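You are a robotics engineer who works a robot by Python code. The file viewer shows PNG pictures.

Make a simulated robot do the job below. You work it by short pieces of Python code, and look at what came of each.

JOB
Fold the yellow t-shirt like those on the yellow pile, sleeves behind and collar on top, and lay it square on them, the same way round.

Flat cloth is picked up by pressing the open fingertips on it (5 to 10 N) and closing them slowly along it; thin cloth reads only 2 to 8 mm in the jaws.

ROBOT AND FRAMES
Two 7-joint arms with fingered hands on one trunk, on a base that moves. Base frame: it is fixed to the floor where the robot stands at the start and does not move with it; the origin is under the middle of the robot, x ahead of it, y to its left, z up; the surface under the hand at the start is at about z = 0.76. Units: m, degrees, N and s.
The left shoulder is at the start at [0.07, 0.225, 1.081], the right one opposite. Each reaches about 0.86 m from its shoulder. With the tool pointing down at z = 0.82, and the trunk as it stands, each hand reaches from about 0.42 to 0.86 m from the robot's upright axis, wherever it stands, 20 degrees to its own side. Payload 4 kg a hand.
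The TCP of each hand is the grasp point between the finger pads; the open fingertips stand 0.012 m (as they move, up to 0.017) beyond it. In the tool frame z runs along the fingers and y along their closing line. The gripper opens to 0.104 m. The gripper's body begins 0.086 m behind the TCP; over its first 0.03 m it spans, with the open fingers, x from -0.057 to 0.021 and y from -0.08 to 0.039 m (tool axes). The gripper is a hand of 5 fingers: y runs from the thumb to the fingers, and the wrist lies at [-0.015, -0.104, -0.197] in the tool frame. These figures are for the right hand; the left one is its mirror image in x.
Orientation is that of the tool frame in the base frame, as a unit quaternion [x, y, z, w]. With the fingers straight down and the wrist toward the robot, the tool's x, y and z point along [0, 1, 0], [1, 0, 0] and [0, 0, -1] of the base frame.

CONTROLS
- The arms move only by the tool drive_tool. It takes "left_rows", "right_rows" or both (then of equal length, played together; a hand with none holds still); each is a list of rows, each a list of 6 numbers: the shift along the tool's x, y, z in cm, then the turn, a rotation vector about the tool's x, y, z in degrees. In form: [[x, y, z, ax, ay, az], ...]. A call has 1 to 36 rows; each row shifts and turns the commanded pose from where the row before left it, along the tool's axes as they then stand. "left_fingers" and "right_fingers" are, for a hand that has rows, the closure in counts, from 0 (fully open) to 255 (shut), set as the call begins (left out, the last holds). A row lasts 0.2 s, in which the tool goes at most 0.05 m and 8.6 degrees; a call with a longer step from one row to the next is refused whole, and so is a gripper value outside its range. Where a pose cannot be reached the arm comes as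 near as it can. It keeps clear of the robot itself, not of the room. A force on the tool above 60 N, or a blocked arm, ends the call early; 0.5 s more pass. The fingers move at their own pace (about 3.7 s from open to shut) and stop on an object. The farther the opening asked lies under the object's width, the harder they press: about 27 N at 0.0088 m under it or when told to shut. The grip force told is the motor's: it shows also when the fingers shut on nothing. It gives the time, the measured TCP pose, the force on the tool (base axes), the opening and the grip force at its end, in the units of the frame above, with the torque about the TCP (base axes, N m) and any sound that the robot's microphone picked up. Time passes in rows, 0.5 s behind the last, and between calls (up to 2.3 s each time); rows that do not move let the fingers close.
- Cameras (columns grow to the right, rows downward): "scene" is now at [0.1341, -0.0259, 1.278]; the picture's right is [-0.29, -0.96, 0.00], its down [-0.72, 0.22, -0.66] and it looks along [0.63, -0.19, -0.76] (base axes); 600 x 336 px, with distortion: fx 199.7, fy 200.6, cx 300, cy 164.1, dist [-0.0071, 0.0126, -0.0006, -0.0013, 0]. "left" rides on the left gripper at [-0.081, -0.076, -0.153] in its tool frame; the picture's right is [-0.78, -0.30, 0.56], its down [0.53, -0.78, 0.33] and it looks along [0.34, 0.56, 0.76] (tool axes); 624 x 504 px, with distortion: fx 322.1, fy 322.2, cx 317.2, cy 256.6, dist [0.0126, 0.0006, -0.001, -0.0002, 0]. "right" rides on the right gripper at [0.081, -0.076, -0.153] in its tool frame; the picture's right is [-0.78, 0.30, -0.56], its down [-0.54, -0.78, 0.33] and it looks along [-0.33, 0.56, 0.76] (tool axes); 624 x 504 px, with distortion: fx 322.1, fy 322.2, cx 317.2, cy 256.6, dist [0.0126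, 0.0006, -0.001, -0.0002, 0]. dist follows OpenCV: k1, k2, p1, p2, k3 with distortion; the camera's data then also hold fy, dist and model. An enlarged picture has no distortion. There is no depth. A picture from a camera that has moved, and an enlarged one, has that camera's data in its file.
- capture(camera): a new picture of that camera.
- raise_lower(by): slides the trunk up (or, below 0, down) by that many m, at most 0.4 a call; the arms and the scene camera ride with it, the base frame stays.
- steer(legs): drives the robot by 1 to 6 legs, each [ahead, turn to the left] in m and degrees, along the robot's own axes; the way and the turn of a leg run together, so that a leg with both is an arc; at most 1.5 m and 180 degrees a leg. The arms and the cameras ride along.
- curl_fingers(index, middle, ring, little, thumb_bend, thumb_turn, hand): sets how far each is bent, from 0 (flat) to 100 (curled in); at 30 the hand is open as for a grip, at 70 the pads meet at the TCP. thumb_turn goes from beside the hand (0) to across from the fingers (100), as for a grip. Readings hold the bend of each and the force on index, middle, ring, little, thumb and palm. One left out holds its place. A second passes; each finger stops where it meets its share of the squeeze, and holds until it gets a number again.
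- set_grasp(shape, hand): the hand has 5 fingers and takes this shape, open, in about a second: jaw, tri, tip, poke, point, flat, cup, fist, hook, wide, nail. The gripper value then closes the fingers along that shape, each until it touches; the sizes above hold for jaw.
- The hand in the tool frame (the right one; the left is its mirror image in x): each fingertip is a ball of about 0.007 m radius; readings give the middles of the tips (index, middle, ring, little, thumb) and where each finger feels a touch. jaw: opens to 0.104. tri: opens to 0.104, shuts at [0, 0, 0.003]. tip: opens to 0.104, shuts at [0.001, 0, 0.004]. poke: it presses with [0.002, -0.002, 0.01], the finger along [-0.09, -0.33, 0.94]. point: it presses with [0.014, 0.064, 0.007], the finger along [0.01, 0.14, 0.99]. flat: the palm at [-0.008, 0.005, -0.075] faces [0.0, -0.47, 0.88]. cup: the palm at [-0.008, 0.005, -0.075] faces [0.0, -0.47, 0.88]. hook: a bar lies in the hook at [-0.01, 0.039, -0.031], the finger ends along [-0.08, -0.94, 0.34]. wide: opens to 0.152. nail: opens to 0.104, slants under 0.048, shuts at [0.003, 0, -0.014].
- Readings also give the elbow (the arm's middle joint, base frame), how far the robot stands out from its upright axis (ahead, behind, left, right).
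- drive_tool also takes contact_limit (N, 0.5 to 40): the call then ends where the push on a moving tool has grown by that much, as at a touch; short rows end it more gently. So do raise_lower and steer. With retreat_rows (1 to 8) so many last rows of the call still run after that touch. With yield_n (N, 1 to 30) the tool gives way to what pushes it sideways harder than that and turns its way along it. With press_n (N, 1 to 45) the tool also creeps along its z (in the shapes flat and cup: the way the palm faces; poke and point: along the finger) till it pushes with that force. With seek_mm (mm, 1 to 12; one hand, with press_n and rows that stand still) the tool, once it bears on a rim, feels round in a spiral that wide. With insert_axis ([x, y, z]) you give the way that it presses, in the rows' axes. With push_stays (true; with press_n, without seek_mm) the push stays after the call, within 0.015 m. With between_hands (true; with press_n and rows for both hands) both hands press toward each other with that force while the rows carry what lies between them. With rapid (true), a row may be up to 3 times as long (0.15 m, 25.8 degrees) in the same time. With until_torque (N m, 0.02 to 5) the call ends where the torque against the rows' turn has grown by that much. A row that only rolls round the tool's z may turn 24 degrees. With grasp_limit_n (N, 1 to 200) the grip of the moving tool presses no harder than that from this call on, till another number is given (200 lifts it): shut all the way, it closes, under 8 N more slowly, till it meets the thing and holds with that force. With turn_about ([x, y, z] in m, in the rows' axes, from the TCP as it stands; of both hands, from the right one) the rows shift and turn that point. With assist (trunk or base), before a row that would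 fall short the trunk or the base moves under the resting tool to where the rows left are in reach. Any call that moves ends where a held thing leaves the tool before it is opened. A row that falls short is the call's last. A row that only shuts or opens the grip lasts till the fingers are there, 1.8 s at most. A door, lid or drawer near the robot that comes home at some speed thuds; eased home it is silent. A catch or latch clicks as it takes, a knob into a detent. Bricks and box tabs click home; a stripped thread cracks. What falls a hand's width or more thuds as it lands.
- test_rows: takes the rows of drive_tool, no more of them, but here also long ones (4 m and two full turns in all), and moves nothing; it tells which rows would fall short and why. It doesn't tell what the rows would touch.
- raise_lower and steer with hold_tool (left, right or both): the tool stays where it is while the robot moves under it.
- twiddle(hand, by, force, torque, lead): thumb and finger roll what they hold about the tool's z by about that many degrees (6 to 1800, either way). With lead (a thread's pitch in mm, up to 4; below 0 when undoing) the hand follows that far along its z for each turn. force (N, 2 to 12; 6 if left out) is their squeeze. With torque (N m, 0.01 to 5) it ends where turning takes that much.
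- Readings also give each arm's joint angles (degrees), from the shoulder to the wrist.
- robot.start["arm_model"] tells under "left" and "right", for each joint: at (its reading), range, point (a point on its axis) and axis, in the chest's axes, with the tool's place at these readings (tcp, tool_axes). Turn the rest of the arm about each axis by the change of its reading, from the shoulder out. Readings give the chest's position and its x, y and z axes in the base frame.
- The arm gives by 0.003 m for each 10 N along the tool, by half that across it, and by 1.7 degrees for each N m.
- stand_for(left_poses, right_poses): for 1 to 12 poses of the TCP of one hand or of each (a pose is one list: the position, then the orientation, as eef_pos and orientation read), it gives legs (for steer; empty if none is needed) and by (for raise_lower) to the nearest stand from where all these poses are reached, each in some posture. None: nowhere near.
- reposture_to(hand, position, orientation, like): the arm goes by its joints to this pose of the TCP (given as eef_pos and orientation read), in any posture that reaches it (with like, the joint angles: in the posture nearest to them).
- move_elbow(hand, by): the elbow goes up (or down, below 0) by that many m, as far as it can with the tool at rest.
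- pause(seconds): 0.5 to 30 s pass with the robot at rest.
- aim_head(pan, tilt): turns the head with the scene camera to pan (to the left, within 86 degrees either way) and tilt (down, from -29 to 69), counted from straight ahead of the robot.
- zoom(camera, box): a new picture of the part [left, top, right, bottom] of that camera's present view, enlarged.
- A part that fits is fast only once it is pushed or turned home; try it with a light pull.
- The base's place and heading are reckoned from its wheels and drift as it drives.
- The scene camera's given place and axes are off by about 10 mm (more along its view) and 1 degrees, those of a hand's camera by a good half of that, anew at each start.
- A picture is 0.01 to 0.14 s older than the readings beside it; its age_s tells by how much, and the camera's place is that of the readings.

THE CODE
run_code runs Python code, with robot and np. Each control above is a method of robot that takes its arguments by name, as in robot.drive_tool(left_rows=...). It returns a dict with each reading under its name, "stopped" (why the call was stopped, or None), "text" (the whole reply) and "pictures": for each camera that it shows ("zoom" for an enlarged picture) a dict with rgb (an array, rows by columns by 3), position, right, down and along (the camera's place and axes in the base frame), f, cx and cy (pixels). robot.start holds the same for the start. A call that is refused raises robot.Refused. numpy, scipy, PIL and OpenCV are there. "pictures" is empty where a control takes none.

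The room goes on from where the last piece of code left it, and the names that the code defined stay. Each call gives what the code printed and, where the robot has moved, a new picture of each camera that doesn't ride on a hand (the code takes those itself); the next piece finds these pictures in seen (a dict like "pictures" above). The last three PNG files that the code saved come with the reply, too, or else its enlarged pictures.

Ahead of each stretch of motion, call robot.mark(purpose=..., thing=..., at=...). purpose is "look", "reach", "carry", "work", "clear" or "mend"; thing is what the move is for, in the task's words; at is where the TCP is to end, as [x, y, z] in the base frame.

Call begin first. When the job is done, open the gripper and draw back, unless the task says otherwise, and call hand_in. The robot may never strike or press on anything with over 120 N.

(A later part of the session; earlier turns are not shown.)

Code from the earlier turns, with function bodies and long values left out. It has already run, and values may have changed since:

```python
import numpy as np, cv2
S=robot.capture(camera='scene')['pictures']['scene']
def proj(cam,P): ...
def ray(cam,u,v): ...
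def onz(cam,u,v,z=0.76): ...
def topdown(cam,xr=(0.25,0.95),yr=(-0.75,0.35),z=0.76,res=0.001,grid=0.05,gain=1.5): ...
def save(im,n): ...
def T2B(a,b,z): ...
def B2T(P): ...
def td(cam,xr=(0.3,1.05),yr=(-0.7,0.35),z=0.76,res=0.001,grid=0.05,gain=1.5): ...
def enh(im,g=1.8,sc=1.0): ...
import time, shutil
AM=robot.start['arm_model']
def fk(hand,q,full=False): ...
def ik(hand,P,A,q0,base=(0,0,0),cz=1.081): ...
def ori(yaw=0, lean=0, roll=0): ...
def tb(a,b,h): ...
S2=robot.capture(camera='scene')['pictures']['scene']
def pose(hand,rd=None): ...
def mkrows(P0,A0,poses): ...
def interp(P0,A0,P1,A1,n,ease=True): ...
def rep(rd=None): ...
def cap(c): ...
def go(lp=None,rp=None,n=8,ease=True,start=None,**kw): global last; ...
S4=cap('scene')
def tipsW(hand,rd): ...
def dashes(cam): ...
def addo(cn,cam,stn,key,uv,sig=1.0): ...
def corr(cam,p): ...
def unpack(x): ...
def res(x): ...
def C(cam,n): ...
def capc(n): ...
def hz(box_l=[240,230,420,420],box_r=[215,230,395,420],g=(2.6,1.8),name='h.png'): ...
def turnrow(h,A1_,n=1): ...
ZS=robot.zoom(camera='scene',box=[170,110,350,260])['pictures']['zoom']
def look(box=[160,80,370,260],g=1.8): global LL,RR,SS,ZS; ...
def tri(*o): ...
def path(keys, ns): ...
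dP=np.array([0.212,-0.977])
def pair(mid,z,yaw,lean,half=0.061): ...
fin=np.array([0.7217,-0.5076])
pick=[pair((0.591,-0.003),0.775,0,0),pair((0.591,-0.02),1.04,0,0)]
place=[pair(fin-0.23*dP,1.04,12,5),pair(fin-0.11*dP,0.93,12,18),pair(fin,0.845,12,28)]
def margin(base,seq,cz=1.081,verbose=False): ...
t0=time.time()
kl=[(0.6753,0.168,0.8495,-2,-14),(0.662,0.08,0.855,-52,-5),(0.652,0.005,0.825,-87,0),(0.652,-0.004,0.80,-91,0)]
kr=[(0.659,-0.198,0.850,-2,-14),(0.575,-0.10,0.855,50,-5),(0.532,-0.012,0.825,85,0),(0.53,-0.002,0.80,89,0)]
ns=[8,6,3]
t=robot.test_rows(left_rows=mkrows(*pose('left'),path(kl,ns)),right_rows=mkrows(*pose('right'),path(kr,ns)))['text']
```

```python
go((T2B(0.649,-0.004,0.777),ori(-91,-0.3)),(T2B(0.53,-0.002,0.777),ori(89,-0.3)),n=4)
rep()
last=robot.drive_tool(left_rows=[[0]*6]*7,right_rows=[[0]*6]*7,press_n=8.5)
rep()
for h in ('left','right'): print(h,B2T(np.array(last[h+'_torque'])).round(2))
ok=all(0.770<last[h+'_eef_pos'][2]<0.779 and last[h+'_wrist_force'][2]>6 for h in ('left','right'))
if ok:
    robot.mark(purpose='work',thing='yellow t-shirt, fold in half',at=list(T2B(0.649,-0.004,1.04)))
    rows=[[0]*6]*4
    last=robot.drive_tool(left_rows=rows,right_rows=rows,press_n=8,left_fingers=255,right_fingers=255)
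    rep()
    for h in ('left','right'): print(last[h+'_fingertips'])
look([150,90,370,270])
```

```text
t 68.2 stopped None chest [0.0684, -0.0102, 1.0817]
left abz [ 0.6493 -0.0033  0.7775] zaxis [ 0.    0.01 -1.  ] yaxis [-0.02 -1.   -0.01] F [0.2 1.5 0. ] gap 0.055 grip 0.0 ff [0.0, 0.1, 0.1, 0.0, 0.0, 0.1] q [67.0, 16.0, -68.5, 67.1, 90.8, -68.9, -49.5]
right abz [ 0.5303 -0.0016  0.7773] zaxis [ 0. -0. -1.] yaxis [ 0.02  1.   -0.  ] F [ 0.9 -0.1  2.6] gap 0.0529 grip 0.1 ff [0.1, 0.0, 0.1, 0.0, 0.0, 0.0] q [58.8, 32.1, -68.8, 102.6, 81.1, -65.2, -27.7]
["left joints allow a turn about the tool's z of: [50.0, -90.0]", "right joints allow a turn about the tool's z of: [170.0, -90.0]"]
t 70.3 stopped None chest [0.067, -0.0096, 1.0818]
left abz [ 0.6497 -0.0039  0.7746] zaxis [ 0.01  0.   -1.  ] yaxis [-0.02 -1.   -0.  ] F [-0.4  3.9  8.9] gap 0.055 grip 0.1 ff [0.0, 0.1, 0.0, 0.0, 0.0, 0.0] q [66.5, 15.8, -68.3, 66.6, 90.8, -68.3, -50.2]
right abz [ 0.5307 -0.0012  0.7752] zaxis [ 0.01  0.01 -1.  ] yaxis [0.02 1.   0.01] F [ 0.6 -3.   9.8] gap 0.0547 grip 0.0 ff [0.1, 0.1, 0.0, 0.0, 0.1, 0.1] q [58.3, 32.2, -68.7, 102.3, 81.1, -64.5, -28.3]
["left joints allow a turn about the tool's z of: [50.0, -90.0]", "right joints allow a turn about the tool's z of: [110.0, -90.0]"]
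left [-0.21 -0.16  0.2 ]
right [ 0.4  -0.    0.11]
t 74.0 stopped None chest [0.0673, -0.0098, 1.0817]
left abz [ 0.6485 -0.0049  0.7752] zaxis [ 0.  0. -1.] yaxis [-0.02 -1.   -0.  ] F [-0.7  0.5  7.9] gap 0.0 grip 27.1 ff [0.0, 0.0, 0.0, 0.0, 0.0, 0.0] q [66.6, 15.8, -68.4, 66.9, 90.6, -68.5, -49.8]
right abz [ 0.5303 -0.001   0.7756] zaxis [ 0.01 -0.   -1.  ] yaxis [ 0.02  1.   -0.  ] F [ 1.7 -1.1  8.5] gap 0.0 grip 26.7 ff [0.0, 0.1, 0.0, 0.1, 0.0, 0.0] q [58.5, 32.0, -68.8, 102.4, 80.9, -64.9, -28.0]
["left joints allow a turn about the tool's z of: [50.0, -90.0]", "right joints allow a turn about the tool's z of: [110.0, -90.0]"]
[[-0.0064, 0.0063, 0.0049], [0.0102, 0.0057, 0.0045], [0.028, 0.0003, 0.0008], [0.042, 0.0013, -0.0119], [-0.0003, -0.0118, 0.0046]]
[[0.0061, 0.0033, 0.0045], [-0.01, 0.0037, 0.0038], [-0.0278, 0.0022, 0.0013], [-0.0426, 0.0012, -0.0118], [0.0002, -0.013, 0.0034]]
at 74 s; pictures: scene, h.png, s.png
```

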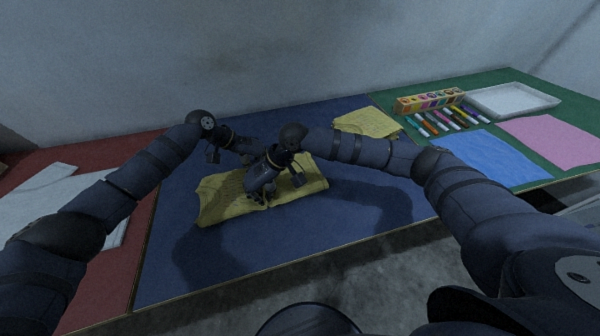

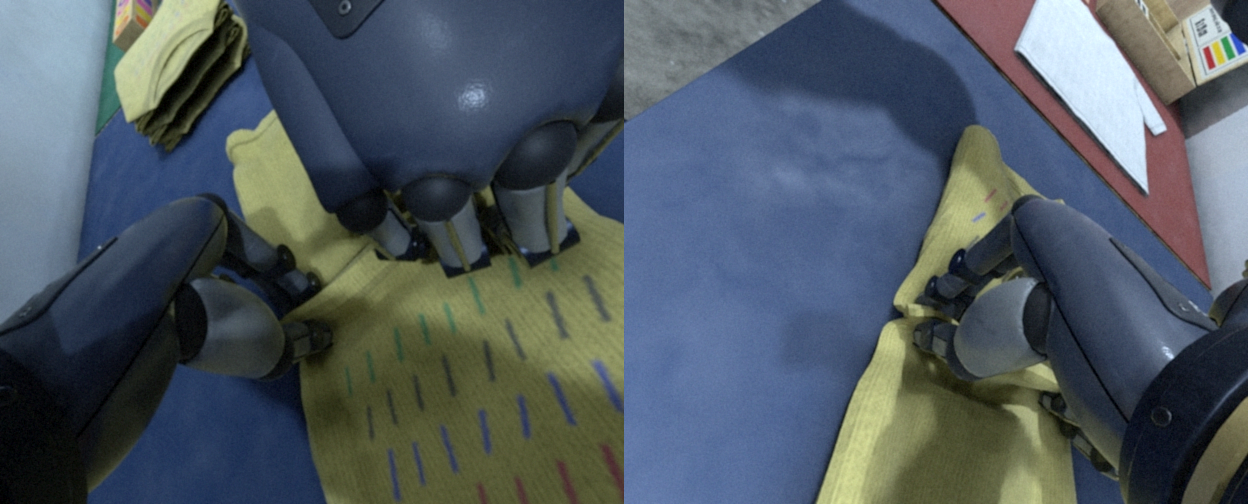

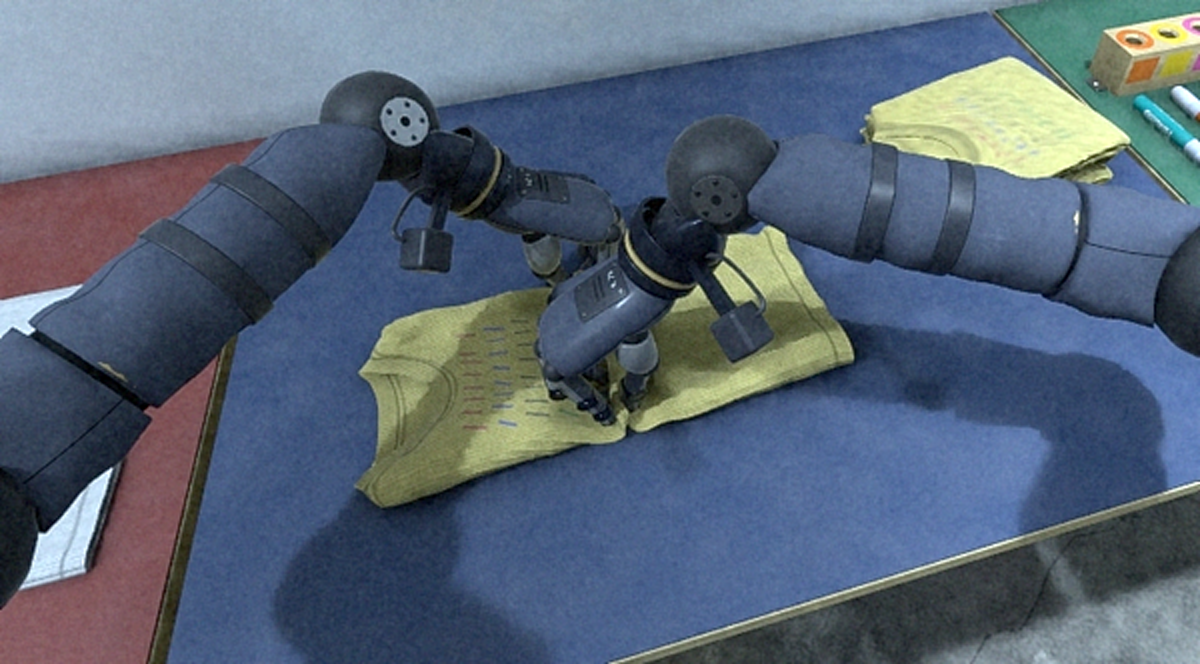

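```python
go((T2B(0.649,-0.005,0.90),ori(-91,0)),(T2B(0.5295,-0.002,0.90),ori(89,0)),n=9)
rep(); look([150,90,370,270])
z=robot.zoom(camera='scene',box=[215,160,325,235])['pictures']['zoom']; save(enh(z['rgb'],2.2,2),'a.png')
```

```text
t 76.3 stopped None chest [0.0685, -0.0103, 1.08]
left abz [ 0.65   -0.0043  0.8945] zaxis [ 0.    0.01 -1.  ] yaxis [-0.02 -1.   -0.01] F [-1.6 -0.3 -0.3] gap 0.0 grip 27.0 ff [0.0, 0.0, 0.1, 0.1, 0.1, 0.0] q [77.1, 16.3, -64.8, 70.4, 94.8, -77.9, -41.9]
right abz [ 0.5304 -0.0028  0.8961] zaxis [-0. -0. -1.] yaxis [ 0.02  1.   -0.  ] F [ 0.9 -2.5 -0.7] gap 0.0 grip 26.9 ff [0.1, 0.0, 0.1, 0.0, 0.0, 0.0] q [69.7, 31.2, -61.8, 105.6, 90.1, -76.1, -20.3]
["left joints allow a turn about the tool's z of: [50.0, -90.0]", "right joints allow a turn about the tool's z of: [180.0, -90.0]"]
at 77 s; pictures: scene, h.png, s.png, a.png
```

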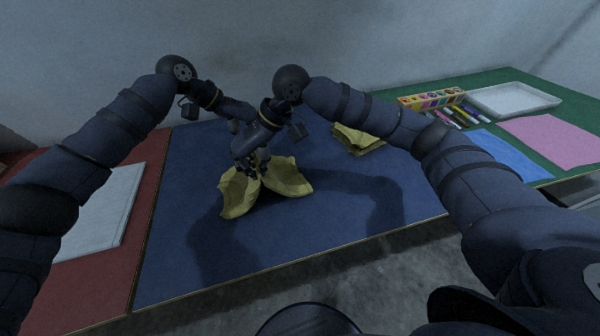

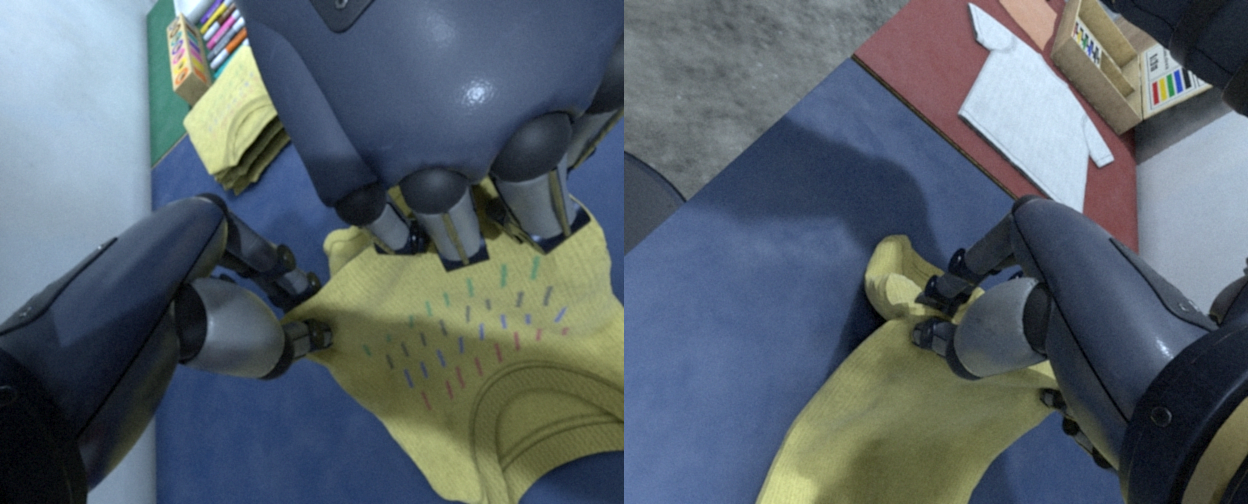

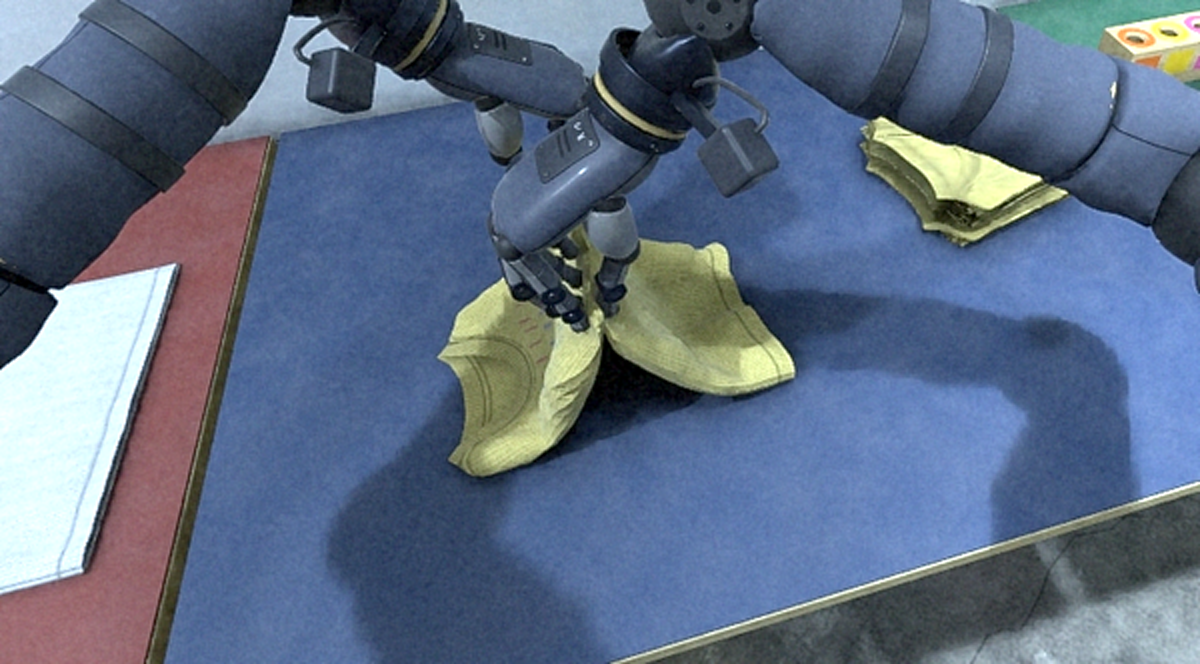

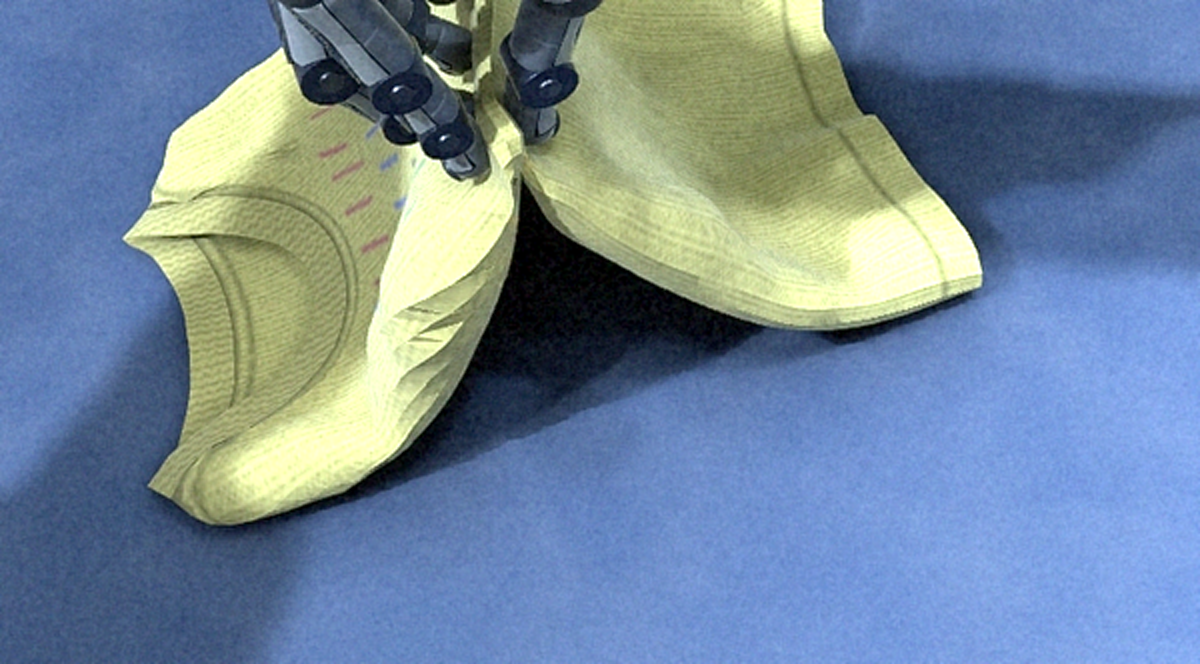

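```python
go((T2B(0.649,-0.005,1.045),ori(-91,0)),(T2B(0.5295,-0.002,1.045),ori(89,0)),n=12)
rep(); look([140,40,360,240])
z=C(robot.zoom(camera='scene',box=[195,100,305,205])['pictures']['zoom'],'scene'); ZH=z; save(enh(z['rgb'],2.4,2),'a.png')
```

```text
t 79.8 stopped None chest [0.0685, -0.0102, 1.0822]
left abz [ 0.6494 -0.0043  1.0453] zaxis [-0.   -0.01 -1.  ] yaxis [-0.01 -1.    0.01] F [-1.1  1.1 -0.2] gap 0.0 grip 27.1 ff [0.0, 0.0, 0.0, 0.0, 0.0, 0.0] q [91.6, 12.4, -59.5, 62.5, 101.0, -89.2, -37.7]
right abz [ 0.5298 -0.0018  1.0445] zaxis [-0. -0. -1.] yaxis [ 0.02  1.   -0.  ] F [ 2.1 -0.5 -1.2] gap 0.0 grip 27.2 ff [0.0, 0.1, 0.0, 0.0, 0.1, 0.1] q [85.9, 26.4, -55.2, 98.5, 101.8, -87.6, -14.5]
["left joints allow a turn about the tool's z of: [40.0, -100.0]", "right joints allow a turn about the tool's z of: [210.0, -90.0]"]
at 81 s; pictures: scene, h.png, s.png, a.png
```

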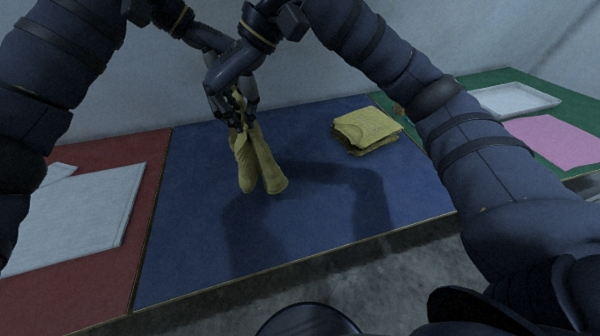

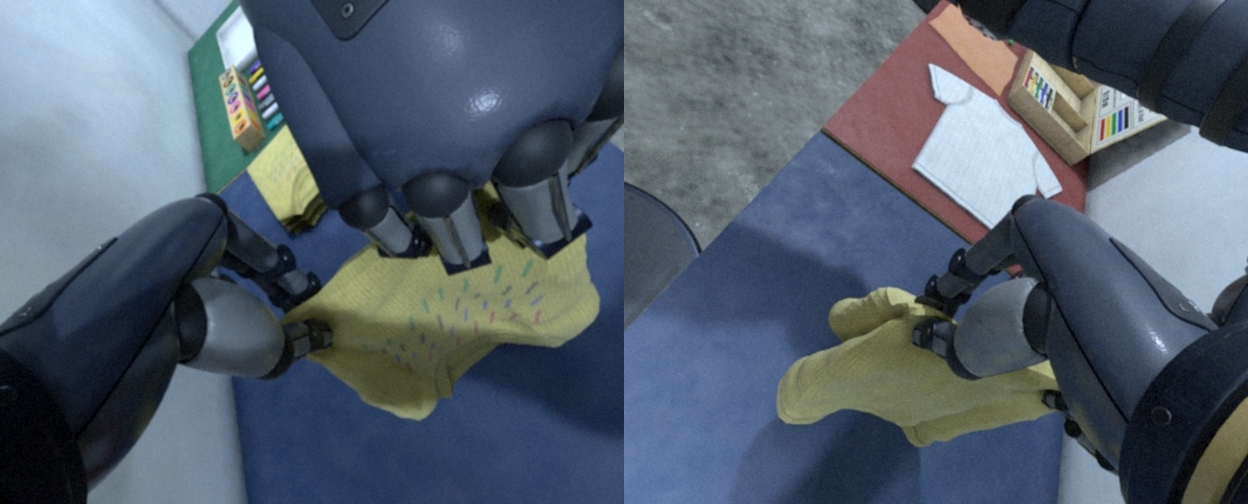

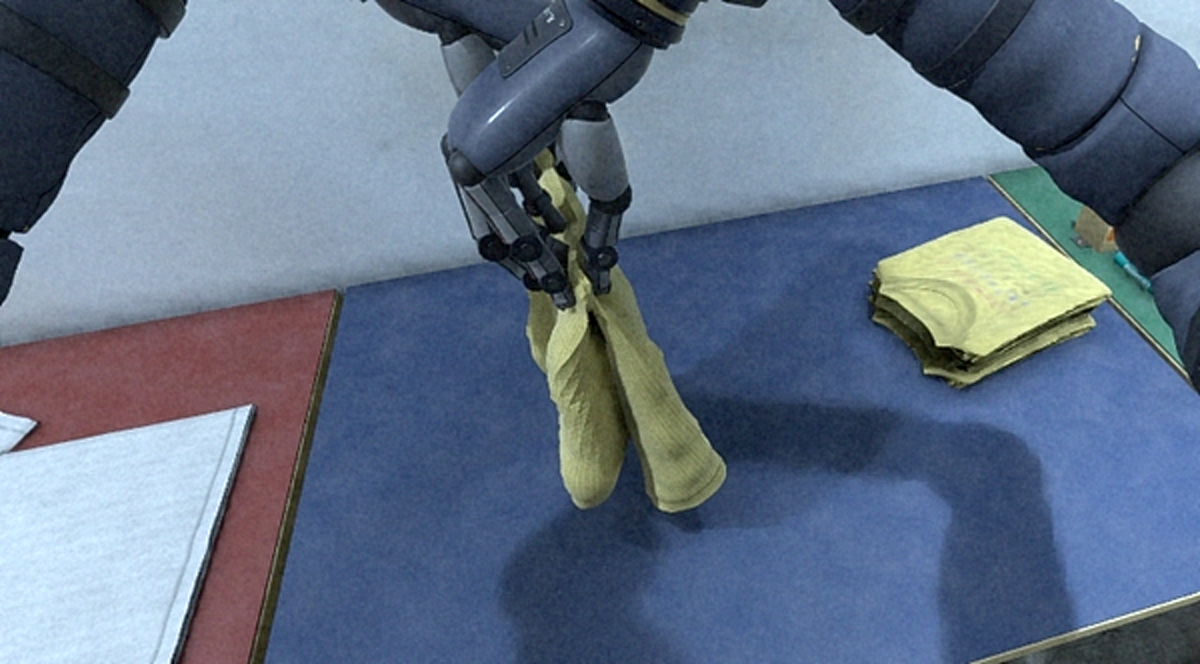

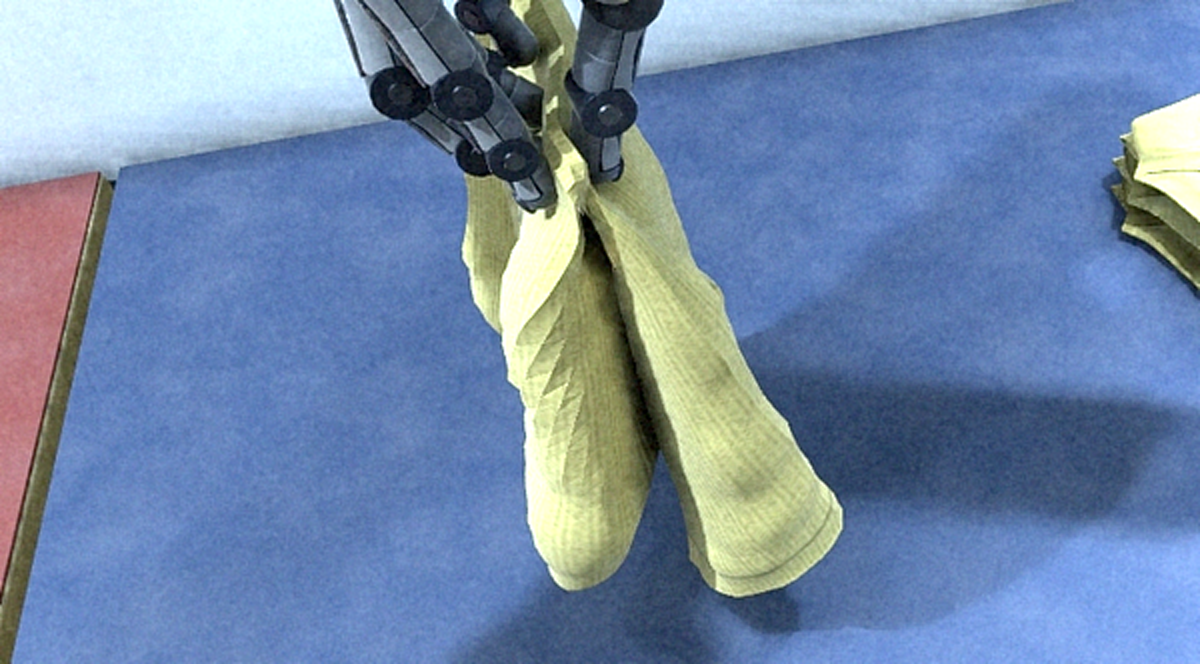

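```python
print('hem near outer',tri((ZH,835/2,530/2),(RR,162,421)))
print('hem near inner',tri((ZH,725/2,593/2),(RR,165,368)))
print('shoulder near',tri((ZH,570/2,588/2),(RR,208,322)))
za=robot.zoom(camera='right',box=[130,260,450,470])['pictures']['zoom']
zb=robot.zoom(camera='left',box=[290,220,620,440])['pictures']['zoom']
save(enh(za['rgb'],2,1.6),'a.png');save(enh(zb['rgb'],2.4,1.6),'b.png')
S5=SS
z=robot.zoom(camera='scene',box=[320,150,600,336])['pictures']['zoom']; save(enh(z['rgb'],3,2),'c.png')
for b_ in [(0.13,-0.42,-14),(0.13,-0.45,-10),(0.14,-0.43,-12),(0.15,-0.42,-12)]:
    print(b_,round(margin(tb(*b_),place),1),round(margin(tb(*b_),[pair(fin-0.29*dP,1.04,12,5)]),1))
```

```text
hem near outer (array([ 0.518, -0.073,  0.839]), np.float64(0.0013))
hem near inner (array([ 0.498, -0.027,  0.843]), np.float64(0.0063))
shoulder near (array([0.513, 0.03 , 0.85 ]), np.float64(0.0076))
(0.13, -0.42, -14) 6.0 2.6
(0.13, -0.45, -10) 7.0 2.8
(0.14, -0.43, -12) 8.3 3.0
(0.15, -0.42, -12) 10.7 3.0
at 81 s; pictures: a.png, b.png, c.png
```

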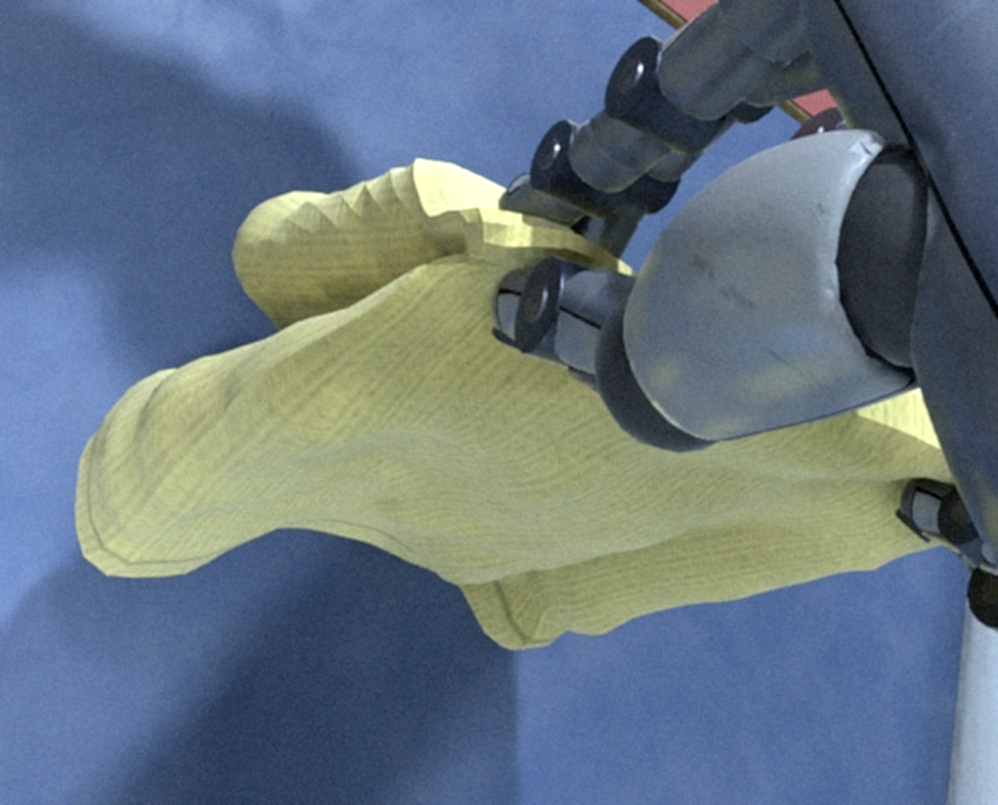

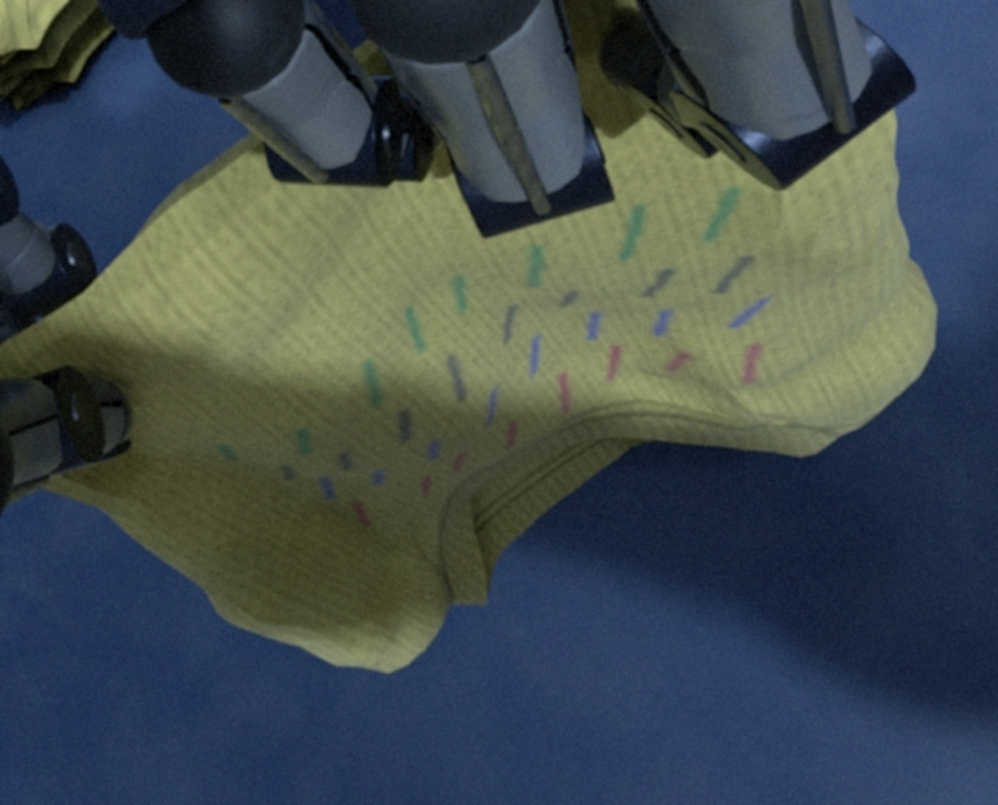

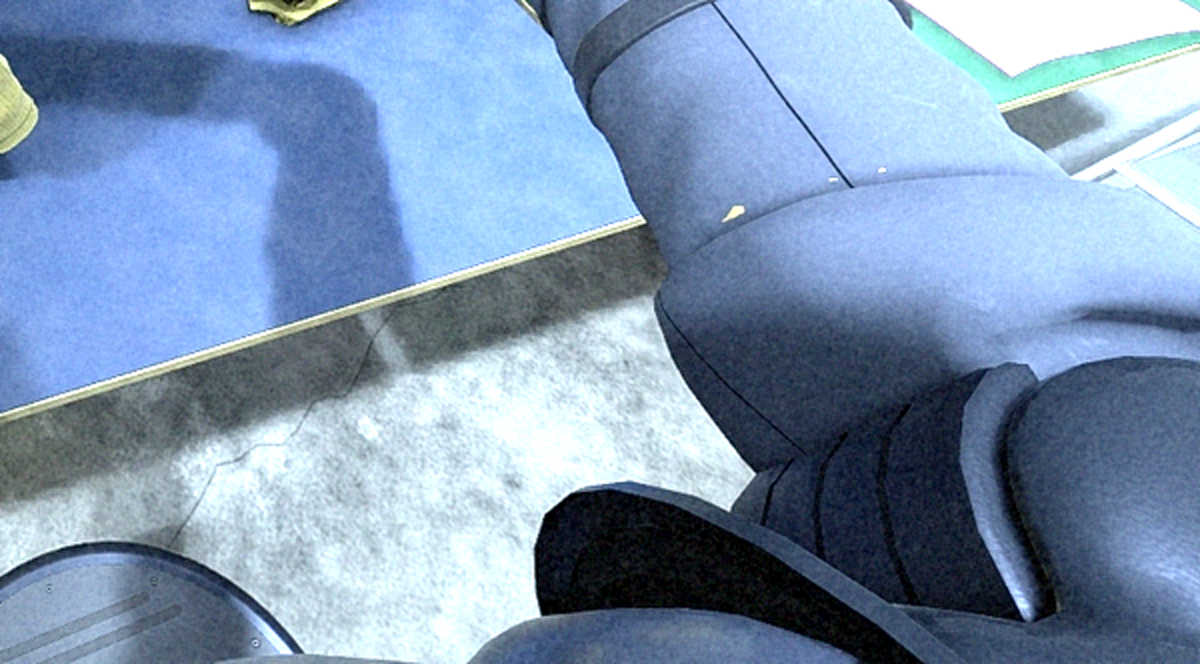

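```python
place2=[pair(fin-0.27*dP,1.045,12,20),pair(fin-0.2*dP,1.0,12,24),pair(fin-0.11*dP,0.93,12,26),pair(fin,0.845,12,28)]
for b_ in [(0.14,-0.40,-16),(0.15,-0.42,-12),(0.15,-0.38,-17)]:
    print(b_); print(margin(tb(*b_),place2,verbose=True))
print(last['robot x, y, heading'],B2T(np.array([*last['robot x, y, heading'][:2],0])),last['stands out'])
```

```text
(0.14, -0.4, -16)
left [  0.72  -0.23   1.04 -78.   -20.  ] [  87.   51.  -51.   85.   93. -112.  -26.] 0.0
left [  0.74  -0.3    1.   -78.   -24.  ] [  85.   42.  -56.   82.   87. -108.  -22.] 0.0
left [  0.76  -0.39   0.93 -78.   -26.  ] [  82.   29.  -62.   74.   80. -100.  -21.] 0.0
left [  0.78  -0.49   0.84 -78.   -28.  ] [ 80.   9. -69.  48.  73. -90. -26.] 0.0
right [  0.6   -0.26   1.04 102.    20.  ] [ 81. -16. -52.  63. 101. -79. -42.] 0.0
right [  0.62  -0.32   1.   102.    24.  ] [ 72.  -6. -50.  70. 103. -81. -48.] 0.0
right [  0.64  -0.41   0.93 102.    26.  ] [ 64.   3. -48.  70. 106. -85. -60.] 0.0
right [  0.66  -0.52   0.84 102.    28.  ] [ 60.  10. -45.  56. 108. -93. -80.] 0.0
3.4396185218985105
(0.15, -0.42, -12)
left [  0.72  -0.23   1.04 -78.   -20.  ] [  88.   48.  -52.   84.   94. -111.  -28.] 0.0
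left [  0.74  -0.3    1.   -78.   -24.  ] [  86.   39.  -57.   82.   88. -108.  -24.] 0.0
left [  0.76  -0.39   0.93 -78.   -26.  ] [  82.   27.  -63.   74.   80. -100.  -22.] 0.0
left [  0.78  -0.49   0.84 -78.   -28.  ] [ 80.   6. -69.  49.  74. -90. -27.] 0.0
right [  0.6   -0.26   1.04 102.    20.  ] [ 80. -13. -52.  69.  99. -77. -37.] 0.0
right [  0.62  -0.32   1.   102.    24.  ] [ 71.  -2. -50.  77. 102. -78. -43.] 0.0
right [  0.64  -0.41   0.93 102.    26.  ] [ 62.   8. -47.  78. 105. -82. -55.] 0.0
right [  0.66  -0.52   0.84 102.    28.  ] [ 56.  16. -44.  67. 109. -89. -75.] 0.0
3.5261037714106593
(0.15, -0.38, -17)
left [  0.72  -0.23   1.04 -78.   -20.  ] [  87.   51.  -51.   89.   94. -111.  -22.] 0.0
left [  0.74  -0.3    1.   -78.   -24.  ] [  85.   41.  -56.   85.   88. -108.  -18.] 0.0
left [  0.76  -0.39   0.93 -78.   -26.  ] [  82.   29.  -63.   76.   80. -100.  -17.] 0.0
left [  0.78  -0.49   0.84 -78.   -28.  ] [ 80.   8. -69.  49.  73. -90. -23.] 0.0
right [  0.6   -0.26   1.04 102.    20.  ] [ 80. -14. -52.  68. 102. -80. -40.] 0.0
right [  0.62  -0.32   1.   102.    24.  ] [ 71.  -4. -50.  74. 104. -82. -47.] 0.0
right [  0.64  -0.41   0.93 102.    26.  ] [ 63.   5. -47.  72. 107. -86. -60.] 0.0
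right [  0.66  -0.52   0.84 102.    28.  ] [ 59.  11. -45.  57. 109. -94. -80.] 0.0
3.82634944524913
[0.0687, -0.0089, -16.9] [0.06827994 0.01169401 0.        ] [0.65, 0.27, 0.36, 0.43]
at 81 s; pictures: none, as the robot has not moved
```

```python
save(enh(S2['rgb'][150:300,430:600],3,6),'a.png')
save(enh(S4['rgb'][150:300,430:600],3,6),'b.png')
save(enh(S['rgb'][190:336,400:600],3,5),'c.png')
for z in (0,0.2,0.4,0.6): print(z,B2T(onz(C(S2,'scene'),499,243,z)).round(2),B2T(onz(C(S2,'scene'),598,198,z)).round(2))
```

```text
0 [ 0.27 -1.31  0.  ] [ 0.31 -2.21  0.  ]
0.2 [ 0.26 -1.11  0.2 ] [ 0.29 -1.87  0.2 ]
0.4 [ 0.25 -0.9   0.4 ] [ 0.28 -1.52  0.4 ]
0.6 [ 0.24 -0.7   0.6 ] [ 0.26 -1.18  0.6 ]
at 81 s; pictures: a.png, b.png, c.png
```

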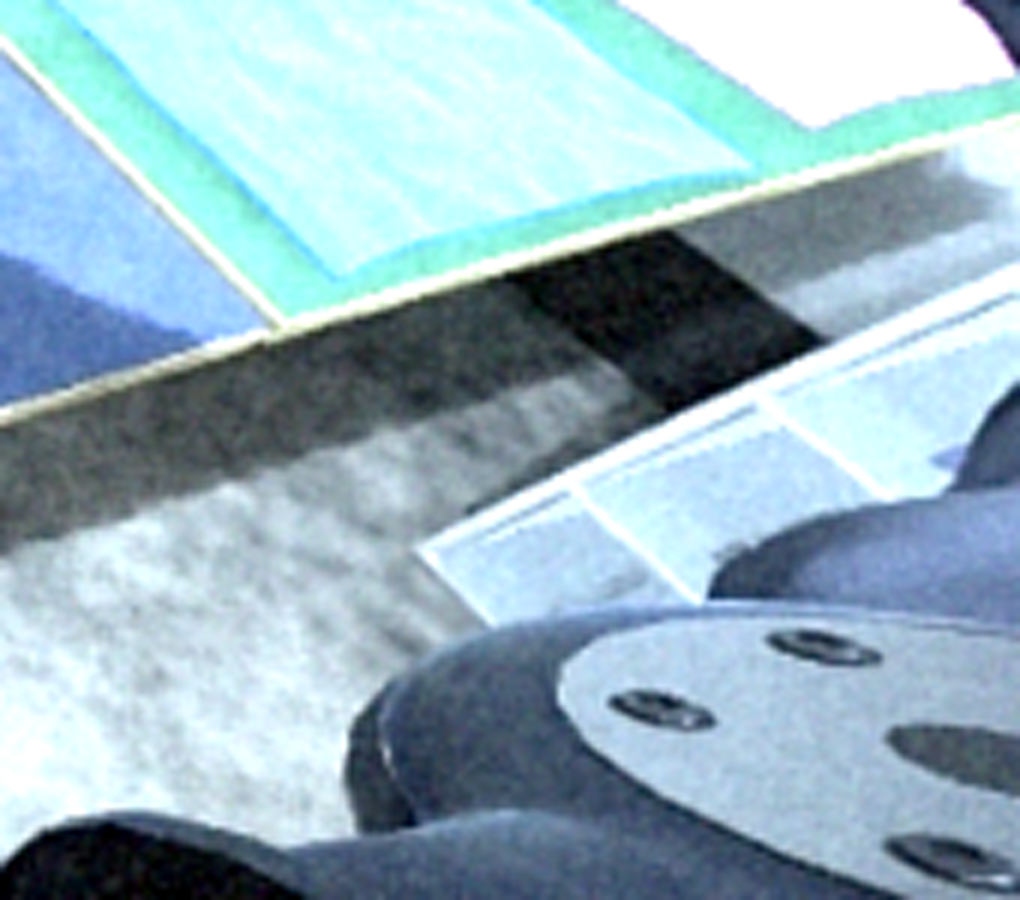

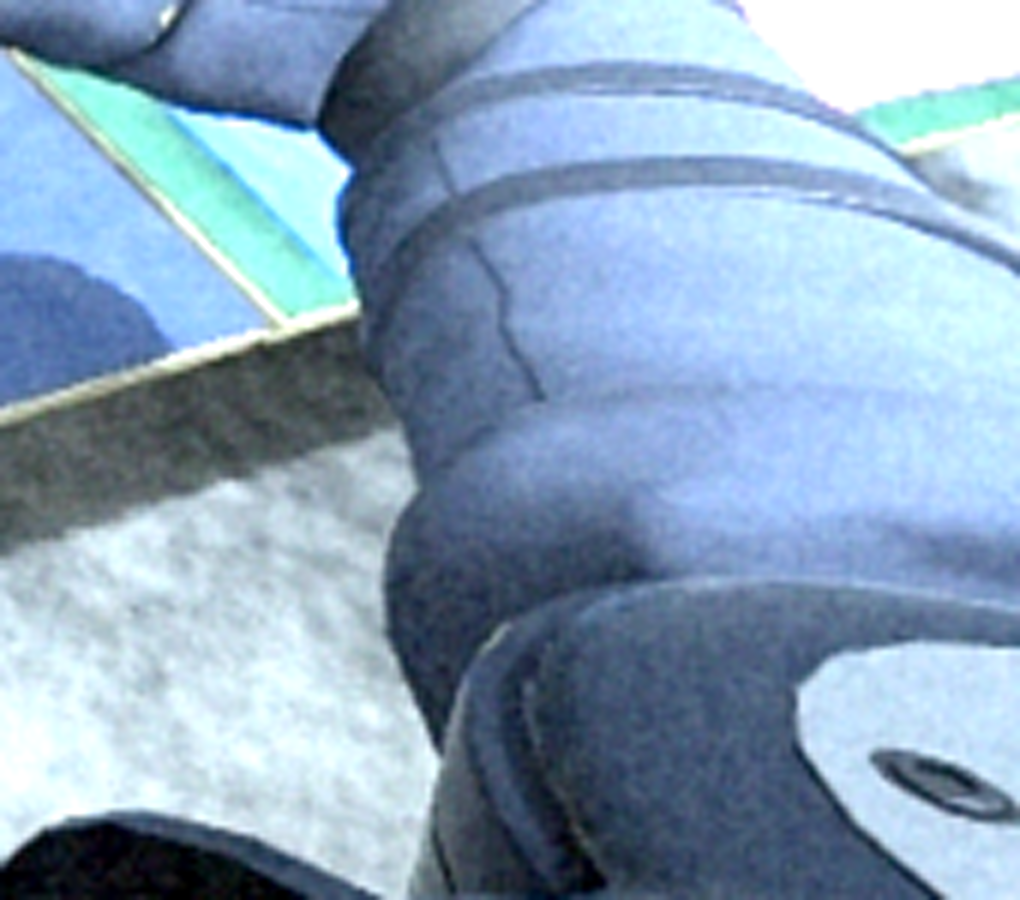

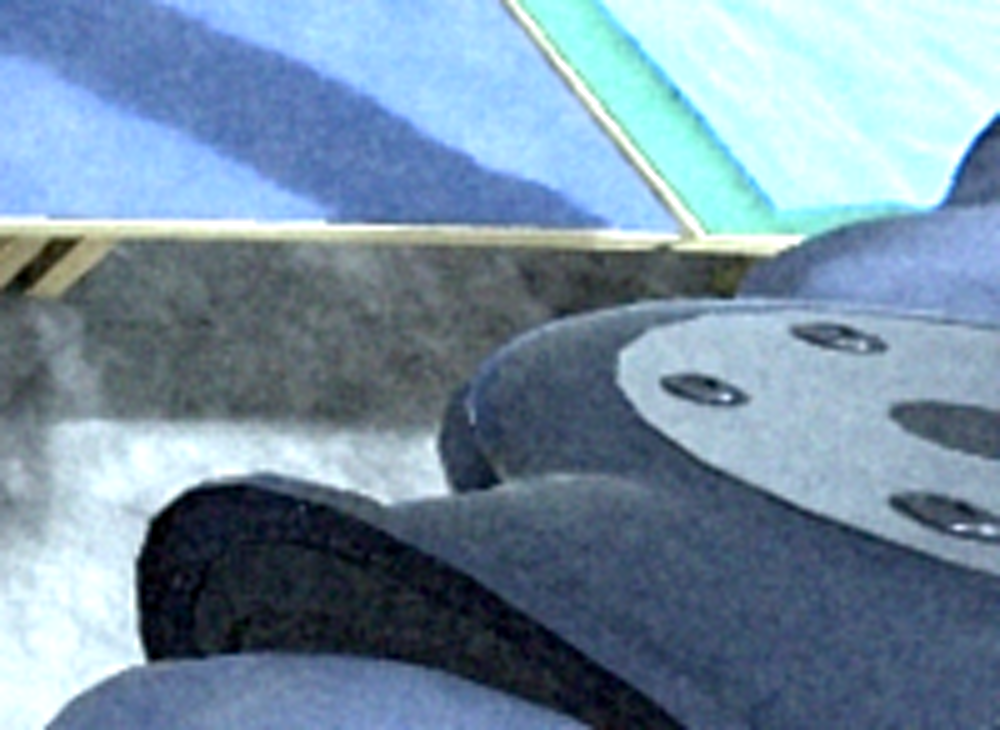

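```python
rep()
robot.mark(purpose='carry',thing='yellow t-shirt to the yellow pile',at=list(T2B(0.78,-0.495,0.845)))
last=robot.steer(legs=[[0.05,-88],[0.337,0],[0.06,73]])
rep(); print(last['robot x, y, heading'],B2T(np.array([*last['robot x, y, heading'][:2],0])),last['robot x, y, heading'][2]+17.1,last['stands out'])
look([130,40,400,260])
save(td(SS,xr=(0.3,1.05),yr=(-0.9,0.1),z=0.76),'td.png')
```

```text
t 79.8 stopped None chest [0.0685, -0.0102, 1.0822]
left abz [ 0.6494 -0.0043  1.0453] zaxis [-0.   -0.01 -1.  ] yaxis [-0.01 -1.    0.01] F [-1.1  1.1 -0.2] gap 0.0 grip 27.1 ff [0.0, 0.0, 0.0, 0.0, 0.0, 0.0] q [91.6, 12.4, -59.5, 62.5, 101.0, -89.2, -37.7]
right abz [ 0.5298 -0.0018  1.0445] zaxis [-0. -0. -1.] yaxis [ 0.02  1.   -0.  ] F [ 2.1 -0.5 -1.2] gap 0.0 grip 27.2 ff [0.0, 0.1, 0.0, 0.0, 0.1, 0.1] q [85.9, 26.4, -55.2, 98.5, 101.8, -87.6, -14.5]
["left joints allow a turn about the tool's z of: [40.0, -100.0]", "right joints allow a turn about the tool's z of: [210.0, -90.0]"]
t 90.1 stopped None chest [0.0277, -0.4323, 1.0822]
left abz [ 0.7102 -0.5704  1.0451] zaxis [-0.01 -0.01 -1.  ] yaxis [-0.27 -0.96  0.01] F [-0.5  2.2 -0.7] gap 0.0 grip 26.8 ff [0.0, 0.0, 0.1, 0.0, 0.0, 0.0] q [91.5, 12.5, -59.4, 62.9, 100.8, -89.1, -37.0]
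right abz [ 0.5959 -0.5367  1.0449] zaxis [-0. -0. -1.] yaxis [ 0.28  0.96 -0.  ] F [ 0.7 -0.7  0.6] gap 0.0 grip 27.7 ff [0.1, 0.0, 0.0, 0.0, 0.0, 0.0] q [85.9, 26.3, -55.1, 98.4, 101.8, -87.7, -14.5]
[0.0243, -0.4319, -32.4] [ 0.15022179 -0.40566182  0.        ] -15.299999999999997 [0.65, 0.27, 0.36, 0.43]
at 92 s; pictures: scene, h.png, s.png, td.png
```

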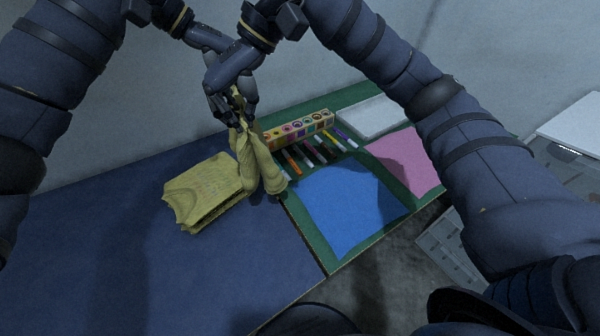

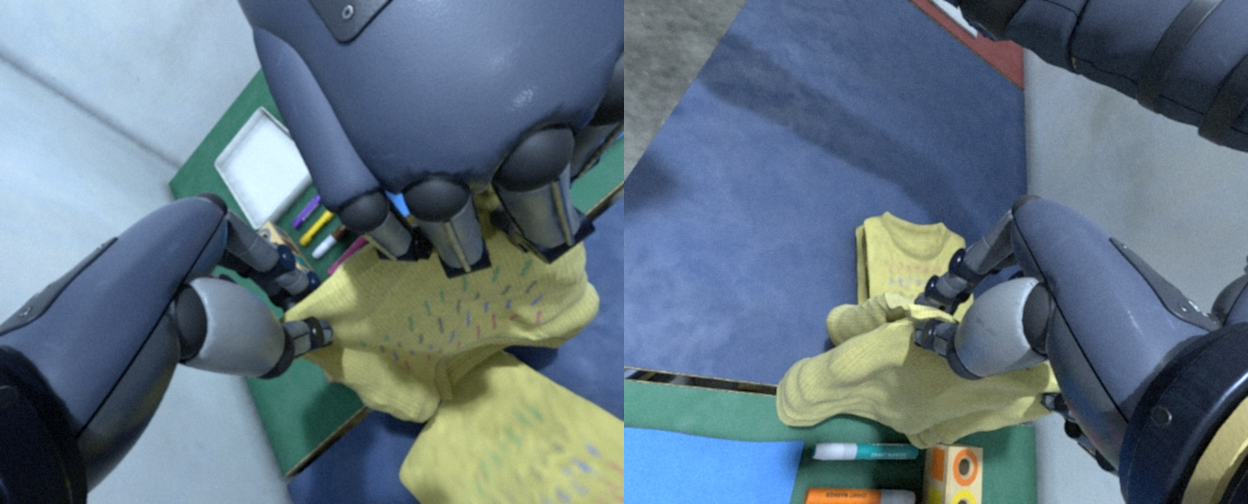

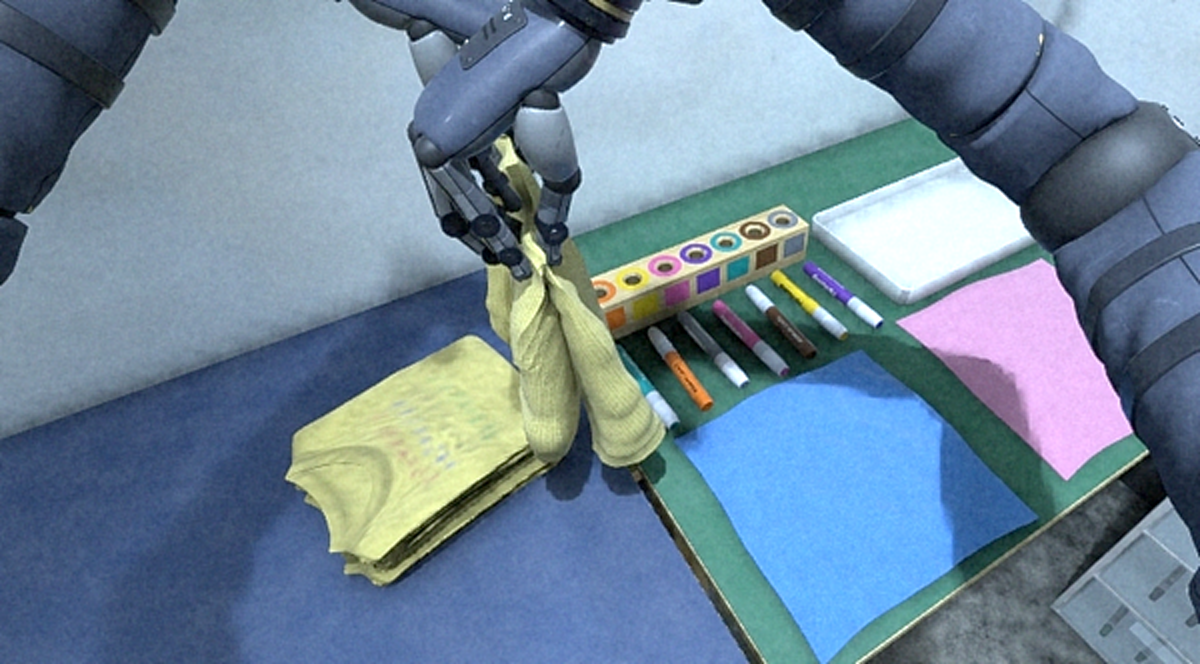

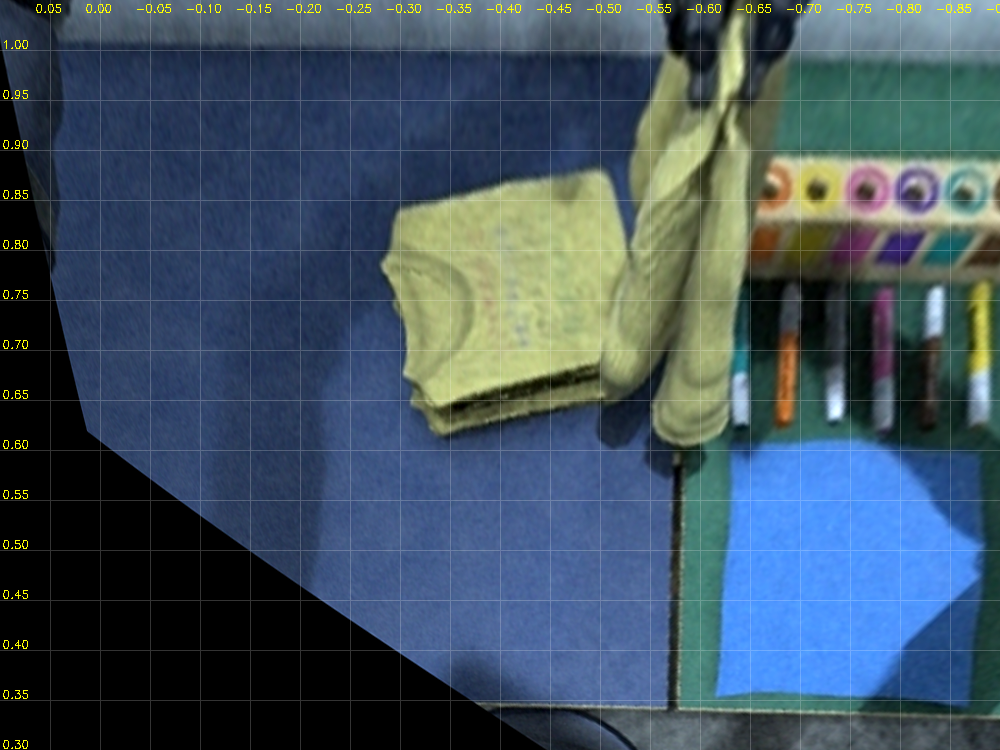

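```python
ZP2=C(robot.zoom(camera='scene',box=[150,140,290,245])['pictures']['zoom'],'scene')
ZR2=C(robot.zoom(camera='right',box=[215,195,365,315])['pictures']['zoom'],'right')
save(enh(ZP2['rgb'],1.8,2),'a.png'); save(enh(ZR2['rgb'],1.5,1.8),'b.png')
save(np.hstack([td(ZP2,xr=(0.57,0.87),yr=(-0.57,-0.25),z=0.81,res=0.0006,gain=1.5),td(ZR2,xr=(0.57,0.87),yr=(-0.57,-0.25),z=0.81,res=0.0006,gain=1.3)]),'td.png')
```

```text
at 92 s; pictures: a.png, b.png, td.png
```

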